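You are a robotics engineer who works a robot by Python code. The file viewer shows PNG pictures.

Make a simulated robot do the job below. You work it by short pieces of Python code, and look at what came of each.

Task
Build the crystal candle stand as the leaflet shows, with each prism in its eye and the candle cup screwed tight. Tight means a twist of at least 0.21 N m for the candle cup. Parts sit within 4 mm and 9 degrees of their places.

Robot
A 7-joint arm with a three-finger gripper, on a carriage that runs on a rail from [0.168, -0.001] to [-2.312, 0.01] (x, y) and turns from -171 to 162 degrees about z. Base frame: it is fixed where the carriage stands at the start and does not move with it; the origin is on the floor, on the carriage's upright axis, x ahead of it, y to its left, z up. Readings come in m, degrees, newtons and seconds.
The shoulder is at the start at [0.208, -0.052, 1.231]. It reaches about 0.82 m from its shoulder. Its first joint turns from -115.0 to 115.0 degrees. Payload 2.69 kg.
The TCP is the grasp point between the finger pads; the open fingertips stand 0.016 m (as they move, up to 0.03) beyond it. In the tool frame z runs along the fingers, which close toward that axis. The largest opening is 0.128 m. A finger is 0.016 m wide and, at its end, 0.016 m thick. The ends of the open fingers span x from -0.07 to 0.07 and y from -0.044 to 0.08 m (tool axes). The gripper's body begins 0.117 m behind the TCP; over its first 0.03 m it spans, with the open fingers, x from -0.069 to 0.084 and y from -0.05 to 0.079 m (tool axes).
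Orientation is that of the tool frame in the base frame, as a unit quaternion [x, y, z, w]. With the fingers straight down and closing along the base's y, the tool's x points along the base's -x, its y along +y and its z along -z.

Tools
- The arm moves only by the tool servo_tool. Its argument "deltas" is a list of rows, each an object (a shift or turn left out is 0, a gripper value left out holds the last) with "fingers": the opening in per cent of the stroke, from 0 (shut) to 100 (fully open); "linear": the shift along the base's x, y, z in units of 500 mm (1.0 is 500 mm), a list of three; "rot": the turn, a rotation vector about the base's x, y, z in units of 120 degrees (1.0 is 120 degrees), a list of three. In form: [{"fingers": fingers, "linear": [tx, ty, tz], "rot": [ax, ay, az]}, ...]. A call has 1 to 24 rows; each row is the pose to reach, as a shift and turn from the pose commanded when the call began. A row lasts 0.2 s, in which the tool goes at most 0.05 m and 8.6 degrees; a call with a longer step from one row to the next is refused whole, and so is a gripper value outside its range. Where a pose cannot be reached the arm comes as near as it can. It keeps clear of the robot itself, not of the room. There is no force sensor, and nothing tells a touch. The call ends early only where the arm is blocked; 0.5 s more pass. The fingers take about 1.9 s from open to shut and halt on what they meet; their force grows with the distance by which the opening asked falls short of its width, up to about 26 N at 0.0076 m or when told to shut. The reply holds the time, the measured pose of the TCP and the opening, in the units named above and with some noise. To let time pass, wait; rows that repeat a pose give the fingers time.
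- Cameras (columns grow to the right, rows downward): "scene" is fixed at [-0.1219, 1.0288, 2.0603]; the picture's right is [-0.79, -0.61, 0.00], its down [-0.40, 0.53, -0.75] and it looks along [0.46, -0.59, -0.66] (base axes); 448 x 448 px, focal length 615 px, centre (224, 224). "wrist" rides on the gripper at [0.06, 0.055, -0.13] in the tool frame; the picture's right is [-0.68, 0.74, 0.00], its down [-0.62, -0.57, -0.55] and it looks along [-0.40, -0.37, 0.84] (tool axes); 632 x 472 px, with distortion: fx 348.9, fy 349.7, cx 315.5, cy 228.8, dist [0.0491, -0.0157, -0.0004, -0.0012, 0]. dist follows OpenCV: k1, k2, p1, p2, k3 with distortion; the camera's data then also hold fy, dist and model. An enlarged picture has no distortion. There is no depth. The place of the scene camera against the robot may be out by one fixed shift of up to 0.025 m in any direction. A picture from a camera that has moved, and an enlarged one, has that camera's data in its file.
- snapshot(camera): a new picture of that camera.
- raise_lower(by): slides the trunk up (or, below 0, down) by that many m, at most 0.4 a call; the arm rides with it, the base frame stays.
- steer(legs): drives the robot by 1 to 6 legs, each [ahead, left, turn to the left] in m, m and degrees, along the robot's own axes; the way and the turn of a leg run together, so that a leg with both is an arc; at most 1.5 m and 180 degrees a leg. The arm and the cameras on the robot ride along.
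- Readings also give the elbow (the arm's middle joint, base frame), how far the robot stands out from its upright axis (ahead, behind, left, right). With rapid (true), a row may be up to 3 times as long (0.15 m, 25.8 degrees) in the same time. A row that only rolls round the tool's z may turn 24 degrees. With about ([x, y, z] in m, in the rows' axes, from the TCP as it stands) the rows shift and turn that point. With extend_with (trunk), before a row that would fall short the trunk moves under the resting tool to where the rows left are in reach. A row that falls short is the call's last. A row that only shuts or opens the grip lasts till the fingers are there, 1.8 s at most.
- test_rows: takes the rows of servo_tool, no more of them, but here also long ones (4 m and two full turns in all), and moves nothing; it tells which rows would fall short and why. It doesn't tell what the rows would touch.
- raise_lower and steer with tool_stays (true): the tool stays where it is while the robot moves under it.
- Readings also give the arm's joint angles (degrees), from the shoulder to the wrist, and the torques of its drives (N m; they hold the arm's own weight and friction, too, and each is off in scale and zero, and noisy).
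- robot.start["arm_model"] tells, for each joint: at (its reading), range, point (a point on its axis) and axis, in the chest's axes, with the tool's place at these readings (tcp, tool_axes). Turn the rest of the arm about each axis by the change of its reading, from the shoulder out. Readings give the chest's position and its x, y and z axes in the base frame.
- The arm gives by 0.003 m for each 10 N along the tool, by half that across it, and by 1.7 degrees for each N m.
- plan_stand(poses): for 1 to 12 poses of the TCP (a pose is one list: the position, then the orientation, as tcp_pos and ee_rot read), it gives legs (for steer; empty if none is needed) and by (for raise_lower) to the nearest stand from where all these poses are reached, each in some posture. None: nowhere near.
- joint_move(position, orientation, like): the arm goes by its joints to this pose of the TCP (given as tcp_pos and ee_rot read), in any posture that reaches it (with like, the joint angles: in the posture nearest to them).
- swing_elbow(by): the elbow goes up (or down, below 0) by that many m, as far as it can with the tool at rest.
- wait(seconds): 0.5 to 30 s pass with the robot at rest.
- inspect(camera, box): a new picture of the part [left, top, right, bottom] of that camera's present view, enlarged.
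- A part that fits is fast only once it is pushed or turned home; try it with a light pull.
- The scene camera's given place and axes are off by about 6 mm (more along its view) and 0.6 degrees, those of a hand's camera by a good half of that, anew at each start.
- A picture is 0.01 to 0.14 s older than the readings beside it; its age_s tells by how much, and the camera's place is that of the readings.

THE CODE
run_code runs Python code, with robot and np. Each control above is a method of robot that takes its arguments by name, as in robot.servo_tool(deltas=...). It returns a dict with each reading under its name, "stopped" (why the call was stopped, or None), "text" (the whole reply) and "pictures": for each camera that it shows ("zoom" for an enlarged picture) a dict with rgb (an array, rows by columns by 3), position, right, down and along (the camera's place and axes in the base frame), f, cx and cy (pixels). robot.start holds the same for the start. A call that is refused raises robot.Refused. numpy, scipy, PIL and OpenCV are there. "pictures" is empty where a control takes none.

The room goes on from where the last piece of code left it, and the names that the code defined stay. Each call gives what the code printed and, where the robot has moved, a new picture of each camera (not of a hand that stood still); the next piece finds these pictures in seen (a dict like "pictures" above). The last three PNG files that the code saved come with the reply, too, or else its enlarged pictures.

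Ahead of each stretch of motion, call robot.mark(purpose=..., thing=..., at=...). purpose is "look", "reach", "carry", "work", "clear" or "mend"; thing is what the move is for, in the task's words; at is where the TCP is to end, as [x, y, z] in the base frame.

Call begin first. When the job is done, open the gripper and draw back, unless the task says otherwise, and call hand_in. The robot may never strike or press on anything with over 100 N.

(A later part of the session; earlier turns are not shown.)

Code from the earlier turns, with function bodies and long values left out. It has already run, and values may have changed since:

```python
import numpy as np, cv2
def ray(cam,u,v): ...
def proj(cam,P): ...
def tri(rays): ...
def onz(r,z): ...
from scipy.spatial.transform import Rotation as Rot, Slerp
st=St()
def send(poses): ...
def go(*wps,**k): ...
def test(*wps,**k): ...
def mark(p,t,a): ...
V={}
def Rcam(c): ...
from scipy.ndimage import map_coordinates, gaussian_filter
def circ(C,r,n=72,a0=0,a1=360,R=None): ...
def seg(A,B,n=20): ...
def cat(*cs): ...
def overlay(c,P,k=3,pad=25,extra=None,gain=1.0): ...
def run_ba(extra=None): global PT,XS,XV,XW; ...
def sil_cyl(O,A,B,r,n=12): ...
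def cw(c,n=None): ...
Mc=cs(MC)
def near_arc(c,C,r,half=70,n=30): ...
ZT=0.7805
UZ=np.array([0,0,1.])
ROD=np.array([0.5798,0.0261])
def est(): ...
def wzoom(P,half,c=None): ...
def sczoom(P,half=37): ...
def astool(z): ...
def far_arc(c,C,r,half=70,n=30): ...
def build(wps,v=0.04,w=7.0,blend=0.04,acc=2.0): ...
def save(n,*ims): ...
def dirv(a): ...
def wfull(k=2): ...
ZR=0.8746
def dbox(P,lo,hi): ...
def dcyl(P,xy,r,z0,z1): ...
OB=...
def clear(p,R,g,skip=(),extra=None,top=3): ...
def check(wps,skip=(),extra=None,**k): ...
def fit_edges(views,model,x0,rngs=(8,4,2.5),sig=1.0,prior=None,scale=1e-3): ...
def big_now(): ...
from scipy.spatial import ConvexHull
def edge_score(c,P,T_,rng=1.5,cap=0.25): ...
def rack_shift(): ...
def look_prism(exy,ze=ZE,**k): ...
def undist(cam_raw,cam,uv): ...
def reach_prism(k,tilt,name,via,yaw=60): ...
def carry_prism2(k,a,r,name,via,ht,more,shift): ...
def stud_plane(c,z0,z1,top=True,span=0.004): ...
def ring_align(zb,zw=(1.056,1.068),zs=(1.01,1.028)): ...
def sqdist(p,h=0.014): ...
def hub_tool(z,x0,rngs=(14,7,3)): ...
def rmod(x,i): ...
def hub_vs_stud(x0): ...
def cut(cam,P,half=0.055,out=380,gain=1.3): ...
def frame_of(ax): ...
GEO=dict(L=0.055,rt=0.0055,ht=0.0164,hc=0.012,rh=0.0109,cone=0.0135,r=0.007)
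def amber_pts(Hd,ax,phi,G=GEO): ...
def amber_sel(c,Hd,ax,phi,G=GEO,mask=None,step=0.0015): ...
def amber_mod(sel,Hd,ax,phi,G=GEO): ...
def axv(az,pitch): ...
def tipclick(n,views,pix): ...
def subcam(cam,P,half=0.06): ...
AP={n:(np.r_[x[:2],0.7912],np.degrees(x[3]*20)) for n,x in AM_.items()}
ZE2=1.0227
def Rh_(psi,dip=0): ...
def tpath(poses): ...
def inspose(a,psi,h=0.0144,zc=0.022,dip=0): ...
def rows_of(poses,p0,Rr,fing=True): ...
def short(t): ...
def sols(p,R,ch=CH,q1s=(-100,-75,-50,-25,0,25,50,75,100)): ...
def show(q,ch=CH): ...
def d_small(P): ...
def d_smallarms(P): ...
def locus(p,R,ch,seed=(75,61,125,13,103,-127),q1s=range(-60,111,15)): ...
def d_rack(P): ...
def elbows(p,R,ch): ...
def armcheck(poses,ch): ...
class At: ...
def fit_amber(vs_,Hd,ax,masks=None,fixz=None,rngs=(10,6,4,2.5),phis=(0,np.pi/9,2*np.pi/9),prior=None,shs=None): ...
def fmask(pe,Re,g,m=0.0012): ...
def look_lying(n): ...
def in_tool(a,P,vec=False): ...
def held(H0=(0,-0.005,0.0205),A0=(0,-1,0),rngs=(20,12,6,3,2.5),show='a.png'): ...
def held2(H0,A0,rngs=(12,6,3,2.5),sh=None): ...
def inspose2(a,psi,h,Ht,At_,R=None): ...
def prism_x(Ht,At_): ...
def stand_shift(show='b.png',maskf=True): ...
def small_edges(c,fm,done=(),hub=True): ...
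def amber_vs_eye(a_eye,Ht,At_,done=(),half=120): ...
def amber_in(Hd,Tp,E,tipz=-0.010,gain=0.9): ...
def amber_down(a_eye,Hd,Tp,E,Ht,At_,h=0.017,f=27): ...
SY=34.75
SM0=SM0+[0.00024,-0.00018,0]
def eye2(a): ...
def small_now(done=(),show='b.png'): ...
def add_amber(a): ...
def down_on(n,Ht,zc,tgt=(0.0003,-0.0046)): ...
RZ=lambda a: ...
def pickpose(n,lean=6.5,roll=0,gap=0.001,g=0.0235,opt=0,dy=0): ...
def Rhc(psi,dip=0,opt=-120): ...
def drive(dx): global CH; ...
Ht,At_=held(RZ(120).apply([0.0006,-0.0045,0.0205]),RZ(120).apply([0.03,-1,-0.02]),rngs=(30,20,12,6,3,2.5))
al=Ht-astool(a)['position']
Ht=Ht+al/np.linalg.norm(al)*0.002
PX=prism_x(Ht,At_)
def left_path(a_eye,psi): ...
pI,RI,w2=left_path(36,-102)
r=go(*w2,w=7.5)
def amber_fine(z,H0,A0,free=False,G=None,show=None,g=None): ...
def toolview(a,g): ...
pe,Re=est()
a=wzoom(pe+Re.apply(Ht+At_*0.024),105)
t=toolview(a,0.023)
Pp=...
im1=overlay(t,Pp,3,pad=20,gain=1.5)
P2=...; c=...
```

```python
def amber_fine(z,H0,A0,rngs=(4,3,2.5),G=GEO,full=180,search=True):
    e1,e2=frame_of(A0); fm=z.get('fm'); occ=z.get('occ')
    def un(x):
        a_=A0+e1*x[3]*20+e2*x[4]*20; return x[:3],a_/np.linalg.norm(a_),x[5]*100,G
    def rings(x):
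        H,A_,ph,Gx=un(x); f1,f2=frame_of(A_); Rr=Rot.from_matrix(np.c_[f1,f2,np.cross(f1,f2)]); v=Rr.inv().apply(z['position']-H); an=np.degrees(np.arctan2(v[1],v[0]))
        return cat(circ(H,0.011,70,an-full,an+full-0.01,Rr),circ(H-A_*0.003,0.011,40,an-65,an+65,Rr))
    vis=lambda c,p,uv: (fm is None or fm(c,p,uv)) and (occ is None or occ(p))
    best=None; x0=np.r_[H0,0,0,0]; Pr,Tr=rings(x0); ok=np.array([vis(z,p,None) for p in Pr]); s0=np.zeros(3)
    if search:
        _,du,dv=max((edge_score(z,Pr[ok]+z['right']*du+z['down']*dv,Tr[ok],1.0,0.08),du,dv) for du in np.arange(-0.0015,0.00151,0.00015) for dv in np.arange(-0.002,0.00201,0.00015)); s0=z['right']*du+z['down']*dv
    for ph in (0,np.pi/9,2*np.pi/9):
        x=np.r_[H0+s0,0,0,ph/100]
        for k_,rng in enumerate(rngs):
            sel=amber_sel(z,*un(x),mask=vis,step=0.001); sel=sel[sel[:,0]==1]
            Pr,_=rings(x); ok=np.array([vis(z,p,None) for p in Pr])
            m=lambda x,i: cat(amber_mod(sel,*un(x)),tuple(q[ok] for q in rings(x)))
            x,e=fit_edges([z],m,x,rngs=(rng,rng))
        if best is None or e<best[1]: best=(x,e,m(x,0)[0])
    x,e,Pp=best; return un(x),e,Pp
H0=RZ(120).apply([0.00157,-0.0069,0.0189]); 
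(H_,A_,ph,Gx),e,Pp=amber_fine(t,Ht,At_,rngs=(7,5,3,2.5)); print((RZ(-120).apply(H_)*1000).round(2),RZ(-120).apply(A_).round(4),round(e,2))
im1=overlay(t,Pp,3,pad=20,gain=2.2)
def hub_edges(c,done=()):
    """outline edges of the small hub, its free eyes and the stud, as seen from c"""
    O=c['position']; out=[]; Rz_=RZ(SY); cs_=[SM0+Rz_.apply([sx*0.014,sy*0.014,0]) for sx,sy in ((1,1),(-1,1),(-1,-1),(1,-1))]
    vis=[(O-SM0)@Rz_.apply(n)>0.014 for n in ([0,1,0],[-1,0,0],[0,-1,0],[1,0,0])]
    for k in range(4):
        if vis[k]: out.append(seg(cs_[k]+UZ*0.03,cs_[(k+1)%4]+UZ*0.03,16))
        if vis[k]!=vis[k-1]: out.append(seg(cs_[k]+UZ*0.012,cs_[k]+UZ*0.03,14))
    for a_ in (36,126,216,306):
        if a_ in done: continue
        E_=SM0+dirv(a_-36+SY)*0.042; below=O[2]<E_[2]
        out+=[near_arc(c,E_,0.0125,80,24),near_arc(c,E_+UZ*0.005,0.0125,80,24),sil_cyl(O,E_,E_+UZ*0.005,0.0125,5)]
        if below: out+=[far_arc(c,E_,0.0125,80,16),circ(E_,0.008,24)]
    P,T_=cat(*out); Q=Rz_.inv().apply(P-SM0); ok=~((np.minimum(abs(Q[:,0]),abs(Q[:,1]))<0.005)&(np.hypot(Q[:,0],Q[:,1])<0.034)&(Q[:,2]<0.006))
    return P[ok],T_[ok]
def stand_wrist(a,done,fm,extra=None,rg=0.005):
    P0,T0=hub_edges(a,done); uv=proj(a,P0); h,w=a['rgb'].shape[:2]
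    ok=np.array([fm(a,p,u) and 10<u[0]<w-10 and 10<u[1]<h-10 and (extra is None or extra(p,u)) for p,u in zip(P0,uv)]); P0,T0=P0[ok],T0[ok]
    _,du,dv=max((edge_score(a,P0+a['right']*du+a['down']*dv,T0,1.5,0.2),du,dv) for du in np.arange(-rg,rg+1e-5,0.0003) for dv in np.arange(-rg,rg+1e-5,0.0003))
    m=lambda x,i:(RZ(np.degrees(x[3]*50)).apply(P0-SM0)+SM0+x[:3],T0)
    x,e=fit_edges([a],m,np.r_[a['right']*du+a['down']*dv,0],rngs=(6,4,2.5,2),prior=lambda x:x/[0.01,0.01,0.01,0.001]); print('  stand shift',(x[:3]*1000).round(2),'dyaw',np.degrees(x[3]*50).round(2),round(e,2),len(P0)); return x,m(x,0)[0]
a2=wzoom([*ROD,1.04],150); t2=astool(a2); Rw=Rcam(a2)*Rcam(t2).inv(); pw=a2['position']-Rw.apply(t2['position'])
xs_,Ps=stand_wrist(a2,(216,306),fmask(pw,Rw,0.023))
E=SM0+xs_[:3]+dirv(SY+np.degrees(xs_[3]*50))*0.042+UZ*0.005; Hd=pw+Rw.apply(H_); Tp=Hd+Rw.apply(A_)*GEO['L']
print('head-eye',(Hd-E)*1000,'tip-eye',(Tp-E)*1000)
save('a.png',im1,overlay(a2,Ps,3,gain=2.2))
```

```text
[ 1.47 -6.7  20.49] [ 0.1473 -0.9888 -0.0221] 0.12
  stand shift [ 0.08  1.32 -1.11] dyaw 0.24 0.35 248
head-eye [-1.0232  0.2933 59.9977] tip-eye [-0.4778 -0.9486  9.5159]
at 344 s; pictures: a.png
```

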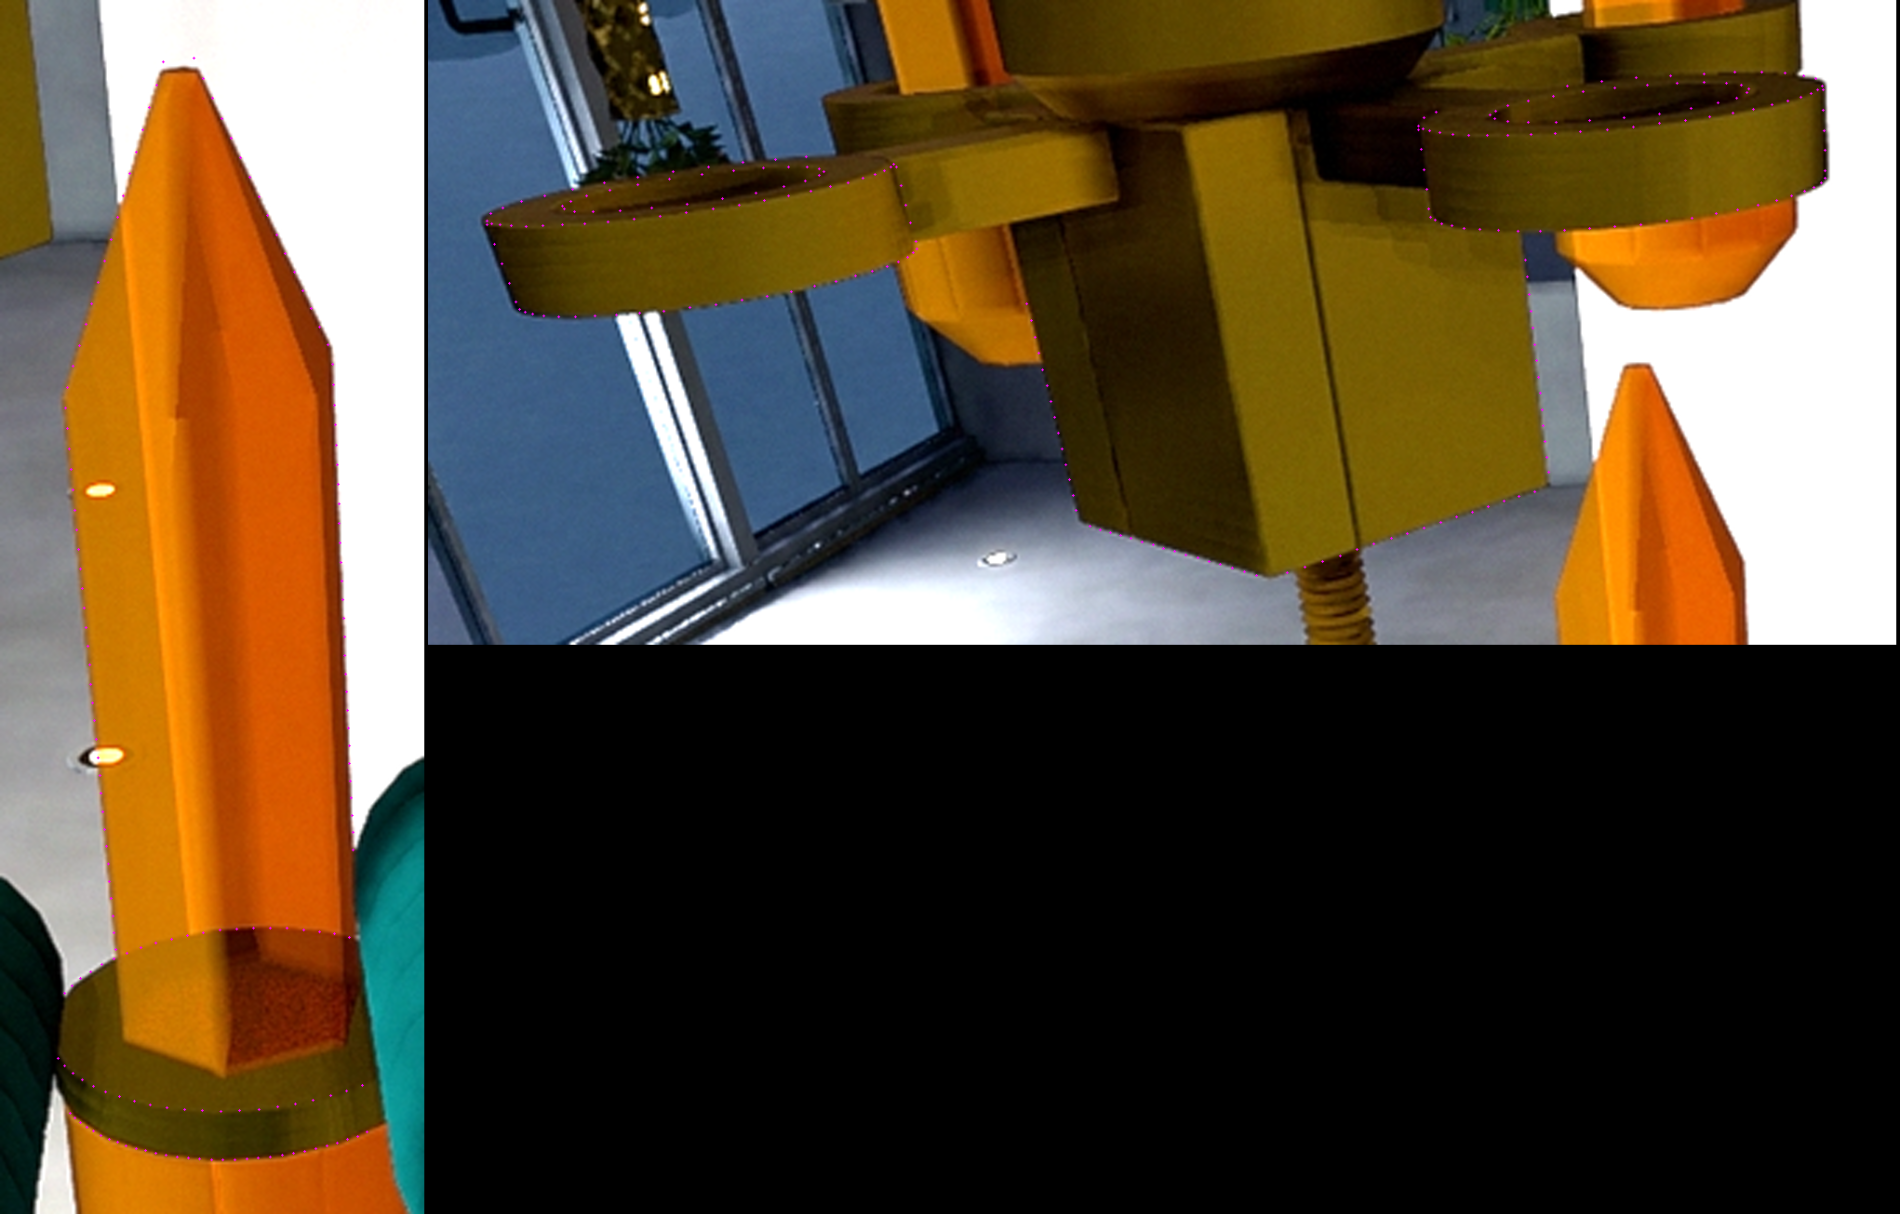

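```python
Ht,At_=H_,A_
def wrist_vs_eye(a_eye,done,refit=True):
    global Ht,At_
    a2=wzoom([*(ROD*0.6+eye2(a_eye)*0.4),1.04],150); t2=astool(a2); Rw=Rcam(a2)*Rcam(t2).inv(); pw=a2['position']-Rw.apply(t2['position']); g=st.last['grip_width']
    Hd=pw+Rw.apply(Ht); A_=Rw.apply(At_); K=proj(a2,np.vstack(amber_pts(Hd,A_,0)[1])); hull=K[ConvexHull(K).vertices].astype(np.float32)
    xs_,Ps=stand_wrist(a2,done,fmask(pw,Rw,g),lambda p,u: cv2.pointPolygonTest(hull,(float(u[0]),float(u[1])),True)<-5)
    E=SM0+xs_[:3]+dirv(a_eye-36+SY+np.degrees(xs_[3]*50))*0.042+UZ*0.005; ims=[overlay(a2,Ps,2,gain=2.0)]
    if refit:
        a=wzoom(Hd+A_*0.024,105); t=toolview(a,g)
        def occ(p):
            P=pw+Rw.apply(p)-xs_[:3]; d=a2['position']-xs_[:3]-P; d/=np.linalg.norm(d); S_=P+np.outer(np.arange(-0.03,0.05,0.0007),d); return dcyl(S_,eye2(a_eye),0.0125,ZE2-0.005,ZE2).min()>0.0012
        t['occ']=occ
        (H2,A2_,ph,_),e,Pp=amber_fine(t,Ht,At_,rngs=(5,3,2.5)); print('  in hand',(RZ(-120).apply(H2)*1000).round(2),RZ(-120).apply(A2_).round(3),round(e,2)); ims.append(overlay(t,Pp,2,gain=2.0))
        print('  refit: head-eye',((pw+Rw.apply(H2)-E)*1000).round(2),'tip-eye',((pw+Rw.apply(H2+A2_*GEO['L'])-E)*1000).round(2))
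    Tp=Hd+A_*GEO['L']; print('head-eye',((Hd-E)*1000).round(2),'tip-eye',((Tp-E)*1000).round(2)); save('a.png',*ims); return Hd,Tp,E
e=((Hd+Tp)/2-E)[:2]*0.8
go((st.p+np.r_[-e,-0.005],None,None,0.005),(st.p+np.r_[-e,-0.0195],None,None,0.008),blend=0.002,acc=0.8)
Hd,Tp,E=wrist_vs_eye(36,(216,306))
```

```text
t 344.8 tcp [0.6185 0.0716 1.0683] err mm [0.1 0.9 1.3] rot err [-0.07  0.3  -0.32] grip 0.0229 stopped None
   q [-67.3, 41.1, 72.3, 73.3, -118.6, 148.7, 53.0] tau [-0.43, 0.77, -15.31, -2.79, -0.85, -0.04, 0.04] chest [0.1609, 0.0002, 1.1748]
  stand shift [-0.35  2.24 -1.44] dyaw 0.26 0.24 210
  in hand [ 1.39 -6.27 21.36] [ 0.146 -0.989 -0.026] 0.11
  refit: head-eye [-0.19 -0.7  41.66] tip-eye [ 0.3  -1.87 -8.83]
head-eye [ 0.01  0.12 41.18] tip-eye [ 0.5  -1.27 -9.3 ]
at 345 s; pictures: scene, wrist, a.png
```

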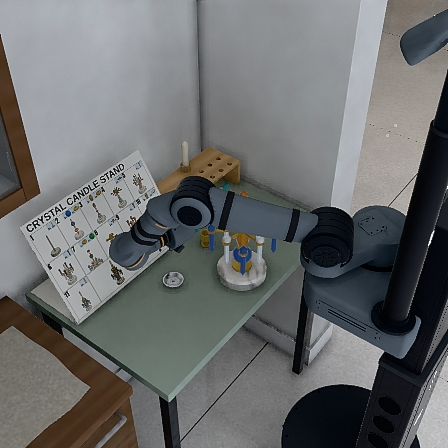

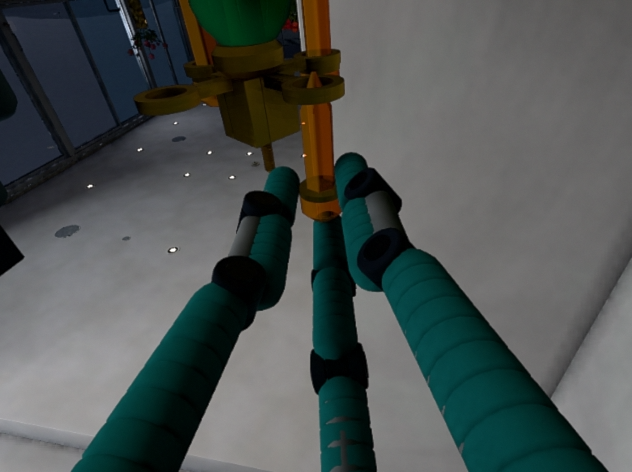

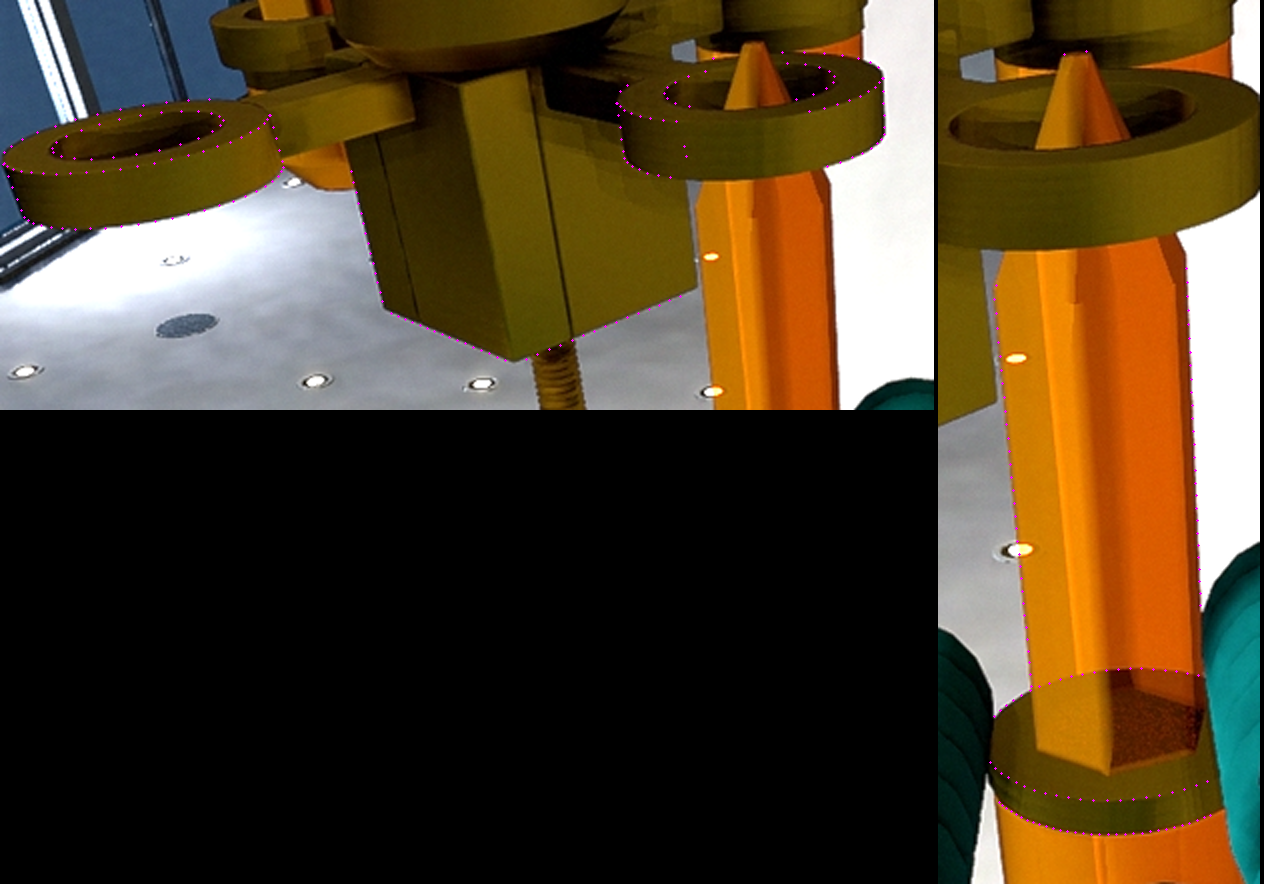

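```python
e=np.array([0.0002,-0.0007]); dz=(Hd-E)[2]-0.0185
go((st.p+np.r_[-e,-0.004],None,None,0.004),(st.p+np.r_[-e,-dz],None,None,0.008),blend=0.002,acc=0.8)
Hd,Tp,E=wrist_vs_eye(36,(216,306),refit=False); save('b.png',wzoom(E,80)['rgb'])
```

```text
t 346.2 tcp [0.6174 0.0715 1.0459] err mm [-0.8  0.1  1.6] rot err [ 0.02  0.18 -0.36] grip 0.0229 stopped None
   q [-67.3, 41.0, 76.0, 70.9, -116.6, 147.0, 55.8] tau [0.12, 1.23, -14.62, -2.55, -0.35, 0.39, 0.02] chest [0.1612, 0.0002, 1.1748]
  stand shift [ 0.6   1.69 -1.49] dyaw -0.1 0.13 154
head-eye [-1.06  0.18 18.33] tip-eye [ -0.45  -1.13 -32.15]
at 346 s; pictures: scene, wrist, a.png, b.png
```

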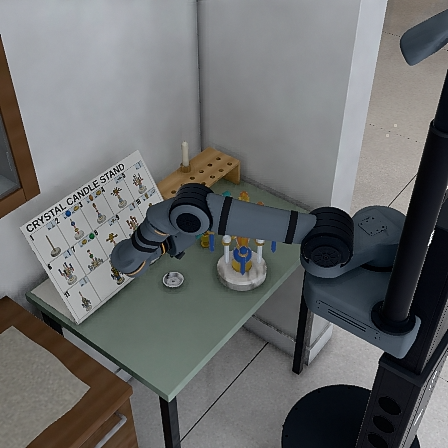

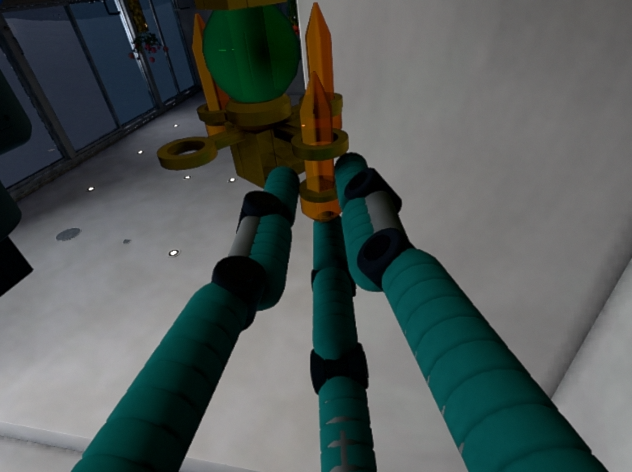

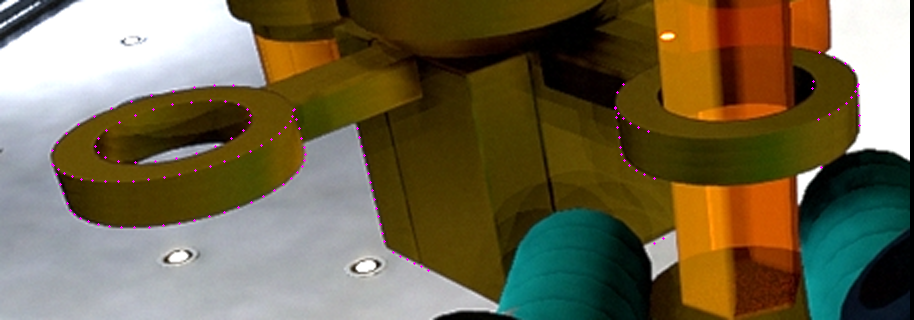

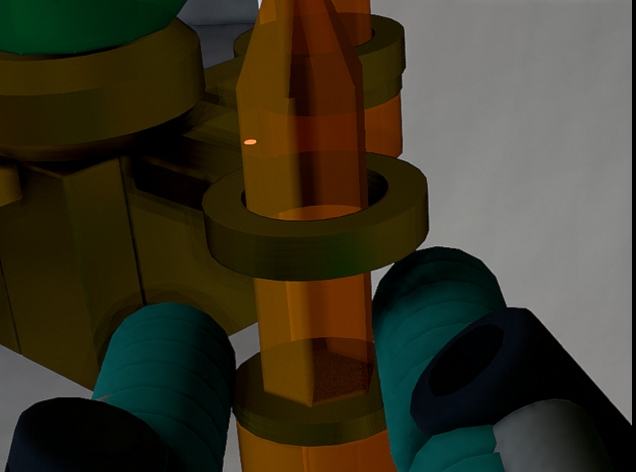

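```python
mark('clear','amber prism 3',st.p+[0.001,0,0])
p=st.p+[0.0009,0,0]
send([(p,st.R,st.f),(p,st.R,21.0),(p,st.R,26.5)])
save('a.png',np.clip(wzoom(E,110)['rgb']*1.8,0,255).astype(np.uint8))
# the fourth prism and the table's back edge
ims=[]
for n_ in ('a4_2','a4_3'): ims.append(np.clip(V[n_]['rgb']*1.8,0,255).astype(np.uint8))
ims.append(np.clip(V['z6']['rgb']*1.8,0,255).astype(np.uint8)); save('b.png',*ims)
print({k:(np.round(v,4) if k!='rgb' else v.shape) for k,v in V['z6'].items() if k in('position','along','f','cx','cy','rgb')}, V['z6'].keys())
```

```text
t 347.2 tcp [0.6179 0.0709 1.0457] err mm [-1.2 -0.5  1.4] rot err [-0.16  0.13 -0.35] grip 0.0341 stopped None
   q [-67.0, 40.7, 76.2, 70.6, -116.9, 147.3, 55.7] tau [-0.59, 0.67, -15.06, -2.25, -0.78, 0.02, -0.03] chest [0.1609, 0.0, 1.1748]
{'position': array([ 0.919 , -0.0351,  1.1773]), 'along': array([-0.0269, -0.5459, -0.8374]), 'f': np.float64(2089.8), 'cx': np.float64(163.8), 'cy': np.float64(975.7), 'rgb': (472, 632, 3)} dict_keys(['position', 'right', 'down', 'along', 'f', 'cx', 'cy', 'age_s', 'rgb', ('_g', 1.0)])
at 347 s; pictures: scene, wrist, a.png, b.png
```

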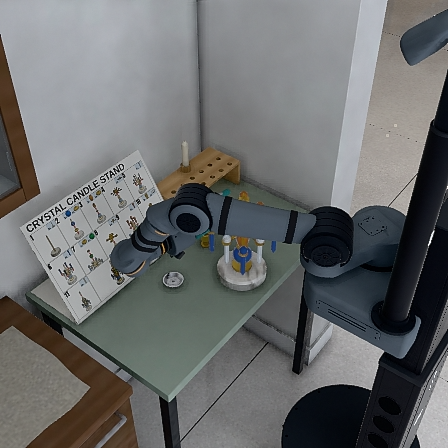

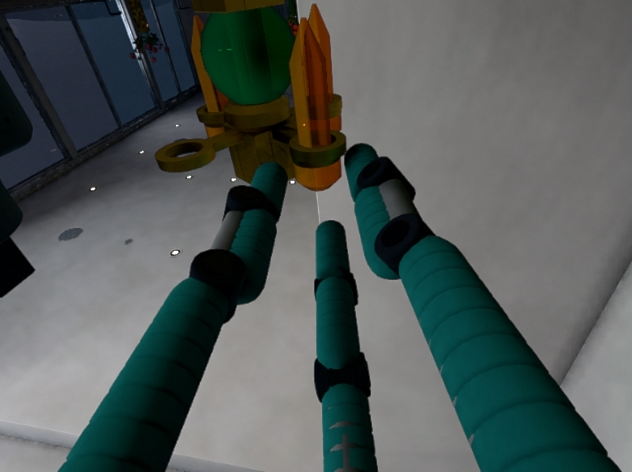

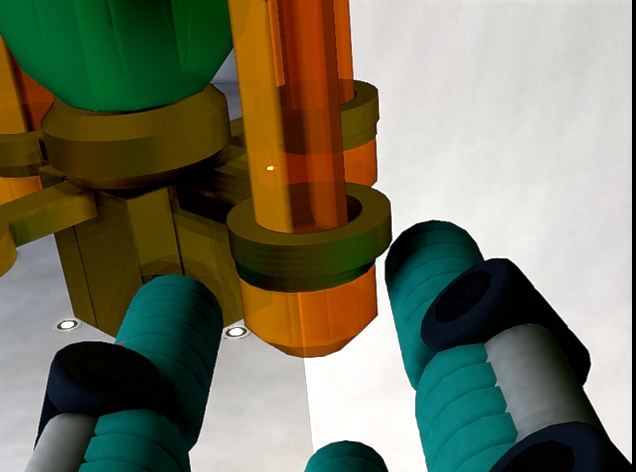

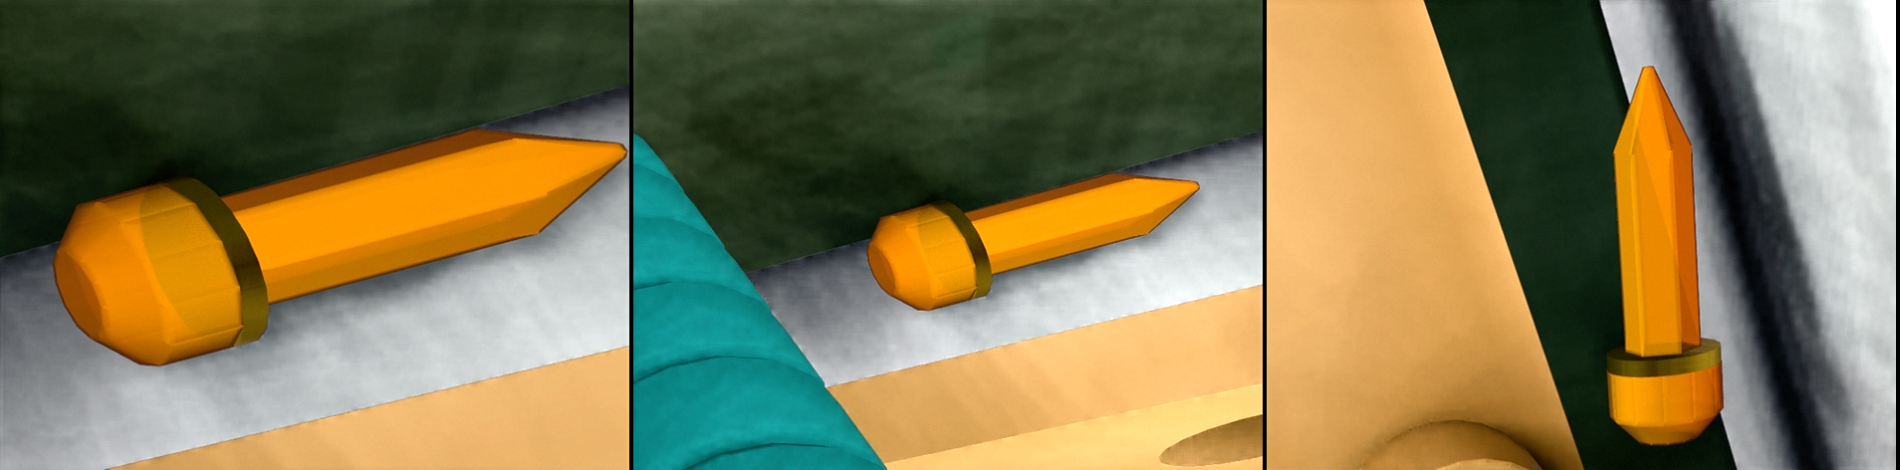

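```python
add_amber(36)
z6=V['z6']; c6=cw('s6'); print(z6['position'],c6['position'],V['s6']['position'],XV['s6'])
def clean(c): return {k:v for k,v in c.items() if k in('position','right','down','along','f','cx','cy','rgb')}
va=[clean(V['a4_2']),clean(V['a4_3']),clean(z6)]
t_,er=tri([ray(va[0],627,150),ray(va[1],1198-636,186),ray(va[2],1650-1272+3,67)]); print('tip',t_,er)
h_,er=tri([ray(va[0],85,297),ray(va[2],1667-1272+3,436)]); print('top',h_,er)
A0=(t_-h_)/np.linalg.norm(t_-h_); H0=t_-A0*0.0505
H4,A4,e,Ps=fit_amber(va,H0,A0,rngs=(14,8,4,2.5)); print(H4,'az',np.degrees(np.arctan2(A4[1],A4[0])),'pitch',np.degrees(np.arcsin(A4[2])),e,'tip',H4+A4*0.0505,'cone base',H4+A4*0.0355,'top',H4-A4*0.0167)
# table edge
for c,pix in ((va[0],[(5,255),(625,87)]),(va[1],[(760-636,269),(1260-636,131)]),(va[2],[(1603-1272+3,5),(1736-1272+3,465)])):
    print([onz(ray(c,*p),ZT).round(4) for p in pix])
save('a.png',*[overlay(va[i],Ps[i],1,pad=200,gain=1.8) for i in range(3)])
im=cw('s12'); save('b.png',np.clip(im['rgb']*1.6,0,255).astype(np.uint8))
```

```text
[ 0.919  -0.0351  1.1773] [ 0.919  -0.0351  1.1773] [ 0.9222 -0.0337  1.1787] [-0.0007 -0.0014 -0.0005  0.      0.      0.    ]
tip [ 1.0103 -0.1294  0.7854] [0.0006093121991021103, 0.00031702458727905346, 0.0003884802750376872]
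top [ 0.9917 -0.1927  0.7927] [3.5859170668973085e-05, 3.5859170669083e-05]
[ 0.9972 -0.1774  0.7903] az 74.33732319373205 pitch -5.55237713760063 0.5691972019918571 tip [ 1.0108 -0.129   0.7854] cone base [ 1.0068 -0.1433  0.7869] top [ 0.9927 -0.1934  0.7919]
[array([ 1.0014, -0.1987,  0.7805]), array([ 1.0031, -0.1271,  0.7805])]
[array([ 1.001 , -0.2171,  0.7805]), array([ 1.0021, -0.1169,  0.7805])]
[array([ 1.0066, -0.1177,  0.7805]), array([ 1.0057, -0.2095,  0.7805])]
at 347 s; pictures: a.png, b.png
```

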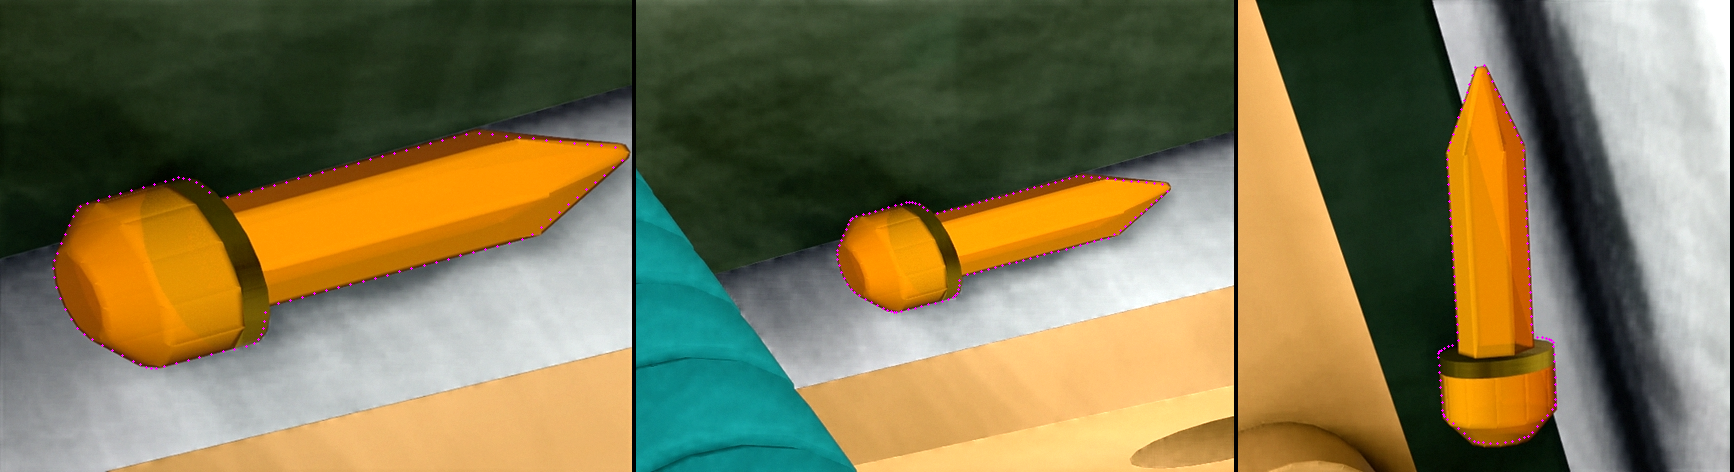

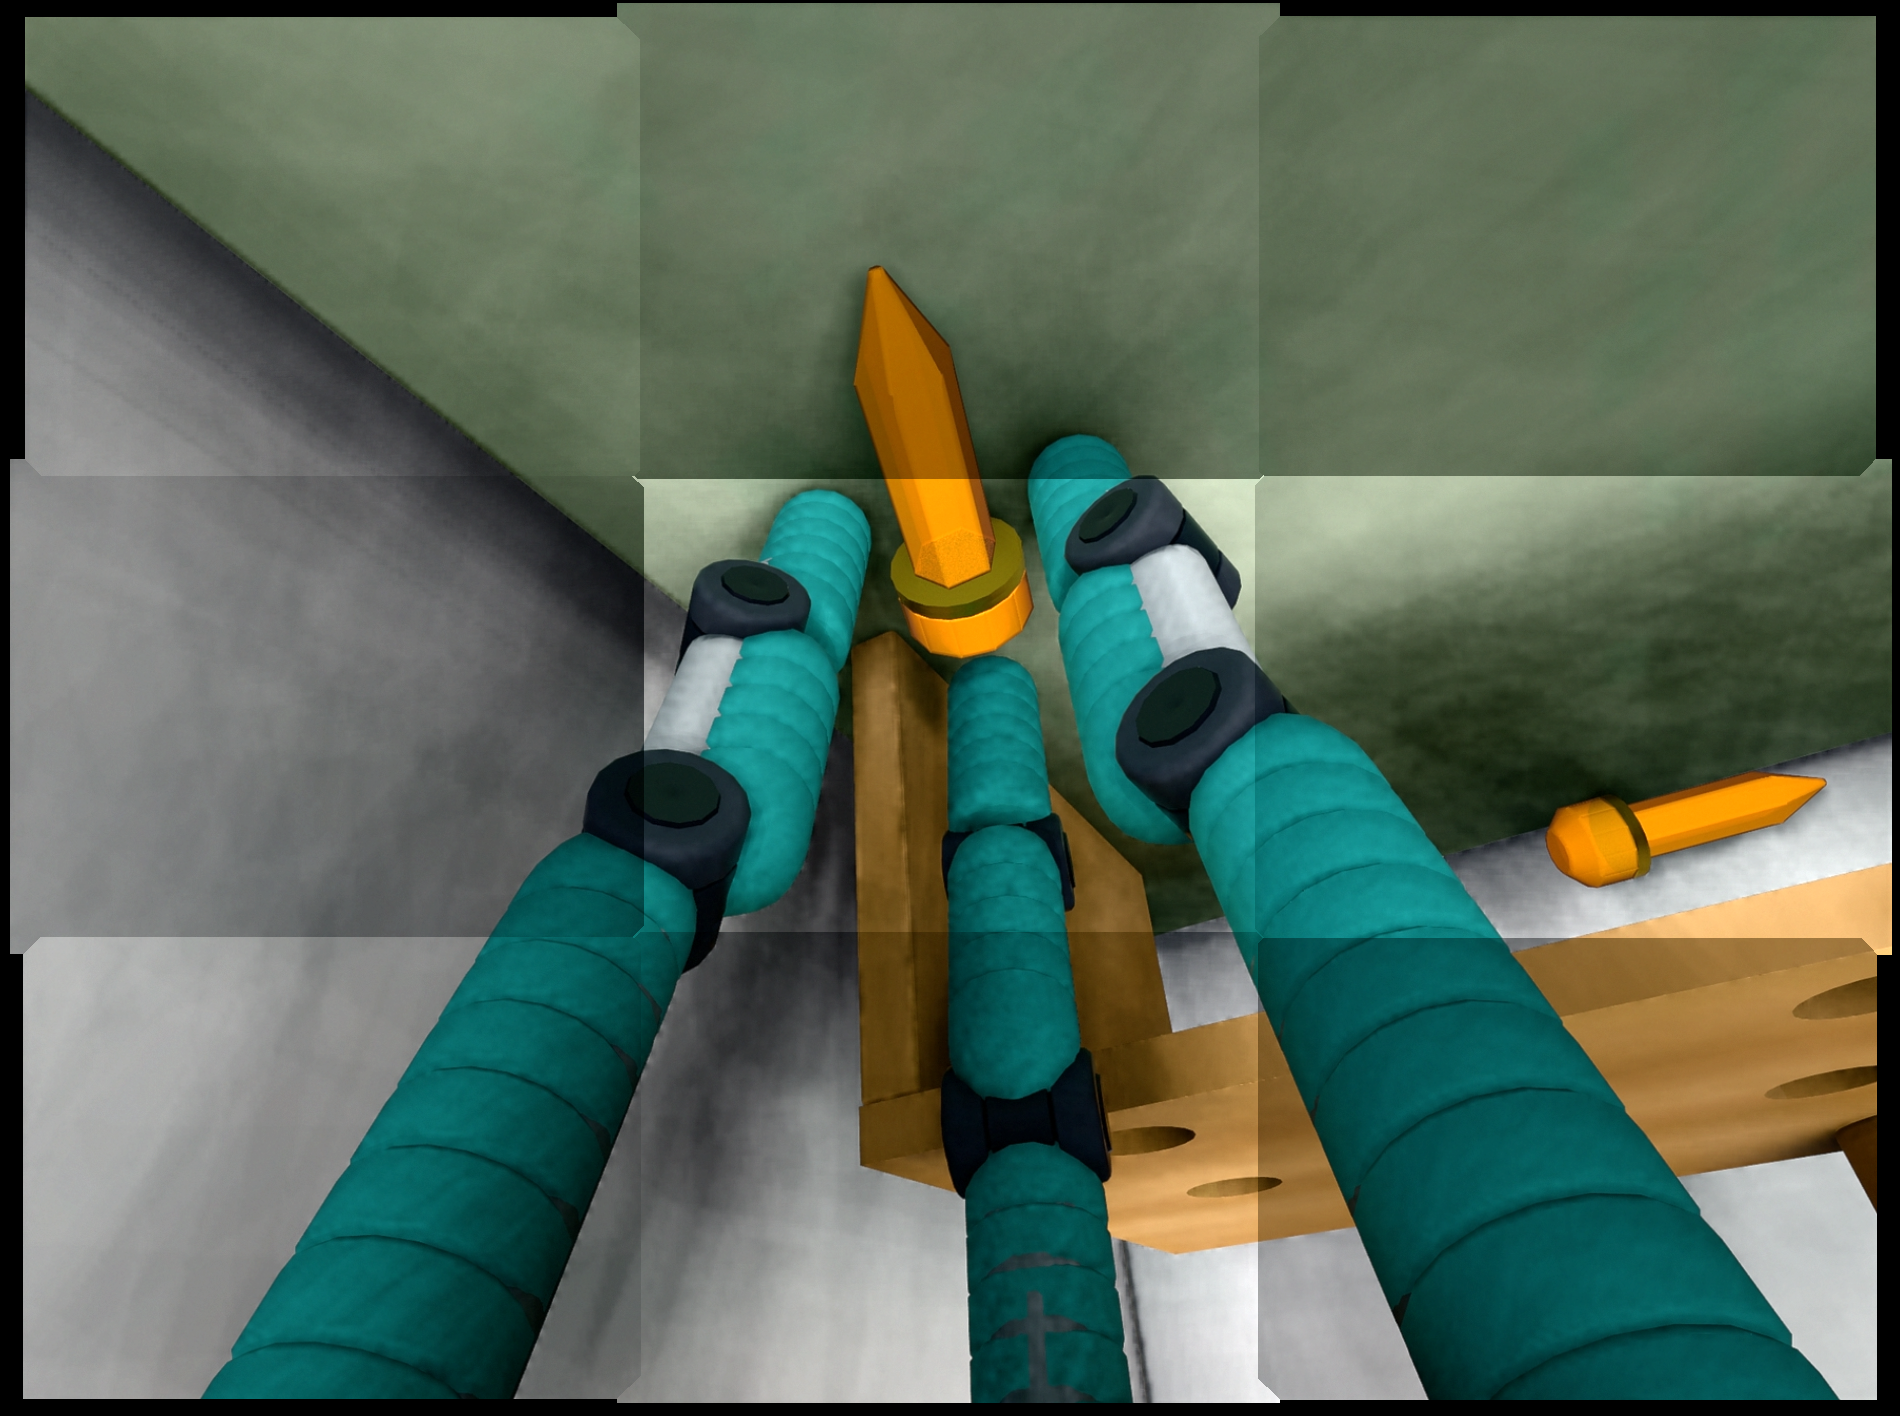

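```python
rows_=[];rhs=[];ims=[]
for n_ in ('Mc','s0','s6','s9','s11','s12'):
    c=Mc if n_=='Mc' else cw(n_); P=np.c_[np.full(200,1.023),np.full(200,-0.340),np.linspace(0.8,1.5,200)]
    ok=(P-c['position'])@c['along']>0.05; P=P[ok]
    if not len(P): continue
    uv=proj(c,P); h,w=c['rgb'].shape[:2]; ok=(uv[:,0]>40)&(uv[:,0]<w-40)&(uv[:,1]>40)&(uv[:,1]<h-40); P=P[ok]; uv=uv[ok]
    if not len(P): continue
    col=c['rgb'][uv[:,1].astype(int),uv[:,0].astype(int)].astype(int); ok=(col.max(1)-col.min(1)<14)&(col.max(1)>30); P=P[ok]
    if len(P)<8: continue
    d=P[0,:2]-c['position'][:2]; d/=np.linalg.norm(d); u=np.array([-d[1],d[0],0]); ss=np.arange(-0.012,0.012,0.0001); g=c['rgb'].astype(np.float32).mean(-1)
    pr=np.array([np.mean(map_coordinates(g,proj(c,P+u*s_)[:,::-1].T,order=1)) for s_ in ss]); prs=gaussian_filter(pr,3); dd=prs-gaussian_filter(pr,25); i=dd[15:-15].argmin()+15
    print(n_,len(P),'dark line at',round(ss[i]*1000,1),'depth',round(dd[i],1),'u',u[:2].round(2)); ims.append(cv2.resize(np.tile(np.clip((pr-pr.mean())*4+128,0,255).astype(np.uint8)[None,:,None],(20,1,3)),(960,40)))
    rows_.append(u[:2]); rhs.append(ss[i])
print('corner',np.array([1.023,-0.340])+np.linalg.lstsq(np.array(rows_),np.array(rhs),rcond=None)[0])
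save('a.png',np.vstack(ims))
c=cw('s9'); save('b.png',np.clip(c['rgb'][0:900,850:1896]*1.6,0,255).astype(np.uint8))
```

```text
s0 61 dark line at -2.3 depth -26.0 u [0.15 0.99]
s9 11 dark line at 2.8 depth -14.0 u [0.7  0.71]
s11 17 dark line at -0.9 depth -24.1 u [0.36 0.93]
s12 9 dark line at -1.6 depth -32.7 u [0.36 0.93]
corner [ 1.0307 -0.344 ]
at 347 s; pictures: a.png, b.png
```

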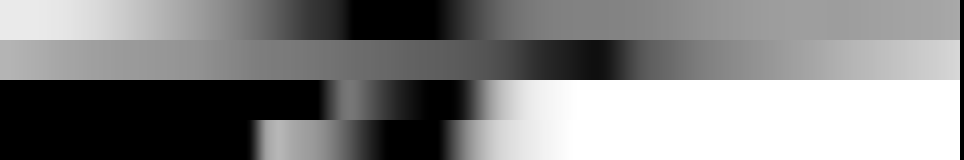

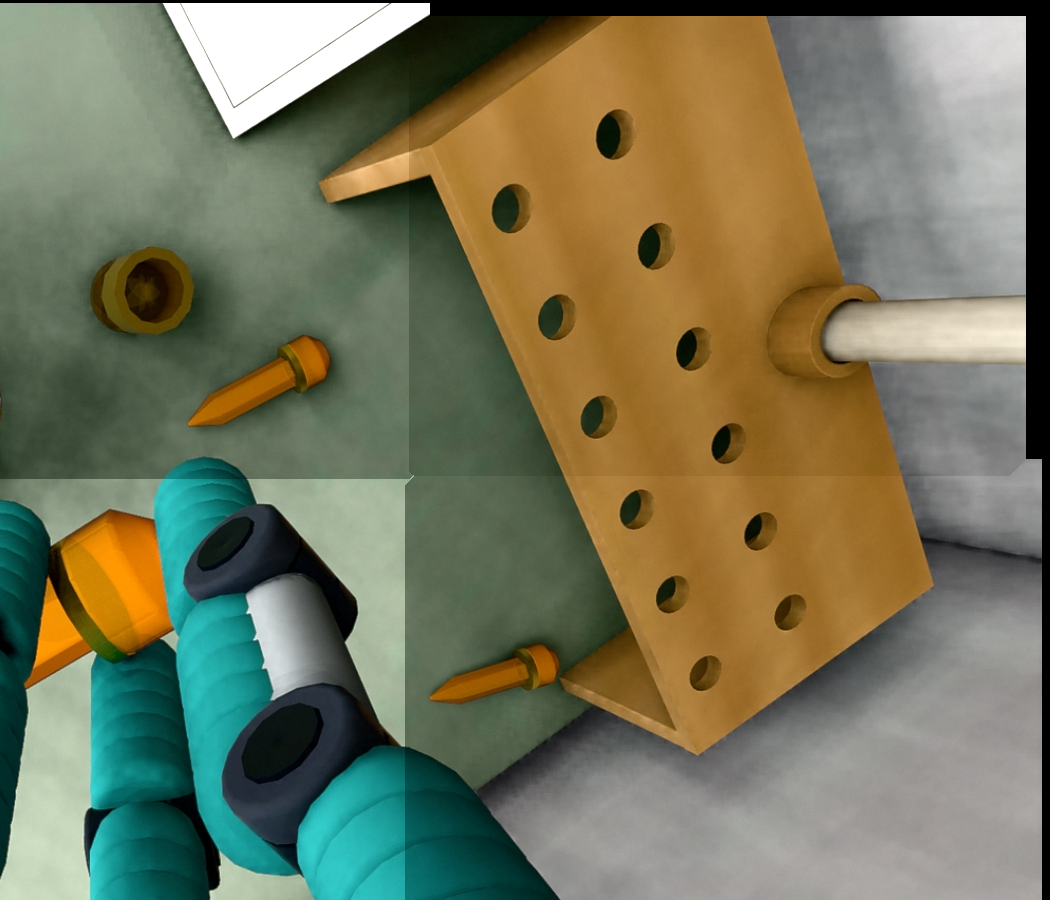

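```python
rhs[1]-=0.0023
for zc_ in (1.0,1.25):
    c=sczoom([1.023,-0.34,zc_],37); P=np.c_[np.full(100,1.023),np.full(100,-0.340),np.linspace(zc_-0.07,zc_+0.09,100)]
    d=P[0,:2]-c['position'][:2]; d/=np.linalg.norm(d); u=np.array([-d[1],d[0],0]); ss=np.arange(-0.015,0.015,0.0001); g=c['rgb'].astype(np.float32).mean(-1)
    pr=np.array([np.mean(map_coordinates(g,proj(c,P+u*s_)[:,::-1].T,order=1)) for s_ in ss]); prs=gaussian_filter(pr,3); dd=prs-gaussian_filter(pr,30); i=dd[15:-15].argmin()+15
    print(zc_,ss[i]*1000,dd[i],u, np.round(pr[::10]))
    rows_.append(u[:2]); rhs.append(ss[i])
sol=np.linalg.lstsq(np.array(rows_),np.array(rhs),rcond=None)[0]; print('corner',np.array([1.023,-0.340])+sol,(np.array(rows_)@sol-rhs)*1000)
# rack outline in s9 (its own shift taken from the stand)
c9=dict(cw('s9')); c9['position']=c9['position']-np.array([0.0011,0.0021,0.0004])
for nm,(u_,v_) in dict(FL=(432,146),FR=(697,755),BR=(933,585),legFL=(319,182),legFL2=(328,202),legFR=(560,681)).items():
    print(nm,onz(ray(c9,u_+850,v_),ZR if 'leg' not in nm else ZT).round(4))
for nm,(u_,v_) in dict(cuptop=(149,290)).items(): print(nm,onz(ray(c9,u_+850,v_),0.8264).round(4))
print(rack_shift())
b=sczoom([0.93,-0.16,0.92],37); save('a.png',cv2.resize(b['rgb'],None,fx=2,fy=2),np.clip(V['cup10']['rgb']*1.5,0,255).astype(np.uint8))
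```

```text
1.0 0.09999999999990919 -21.189587 [0.7664 0.6424 0.    ] [ 99.  99.  97.  95.  92.  90.  87.  82.  77.  73.  69.  66.  62.  54.  49.  43.  67.  79.  83.  88.  94.  98. 104. 108. 111. 114. 116. 118. 119.
 120.]
1.25 -0.4000000000000878 -25.086071 [0.7664 0.6424 0.    ] [117. 116. 115. 113. 110. 107. 104. 100.  94.  89.  84.  80.  75.  66.  60.  59.  97. 100. 106. 112. 118. 123. 128. 132. 134. 137. 138. 139. 140.
 141.]
corner [ 1.0252 -0.3424] [ 0.3146 -0.6306 -0.4978  0.1928  0.0791  0.5791]
FL [ 0.8304 -0.0136  0.8746]
FR [ 0.8269 -0.302   0.8746]
BR [ 0.9584 -0.3032  0.8746]
legFL [ 0.8312 -0.0133  0.7805]
legFL2 [ 0.8308 -0.0223  0.7805]
legFR [ 0.8273 -0.2956  0.7805]
cuptop [ 0.7326 -0.0024  0.8264]
rack shift mm [-2.1688  0.0271] deg -0.44396804221873964 0.13
[-0.0022  0.     -0.0008]
at 347 s; pictures: a.png
```

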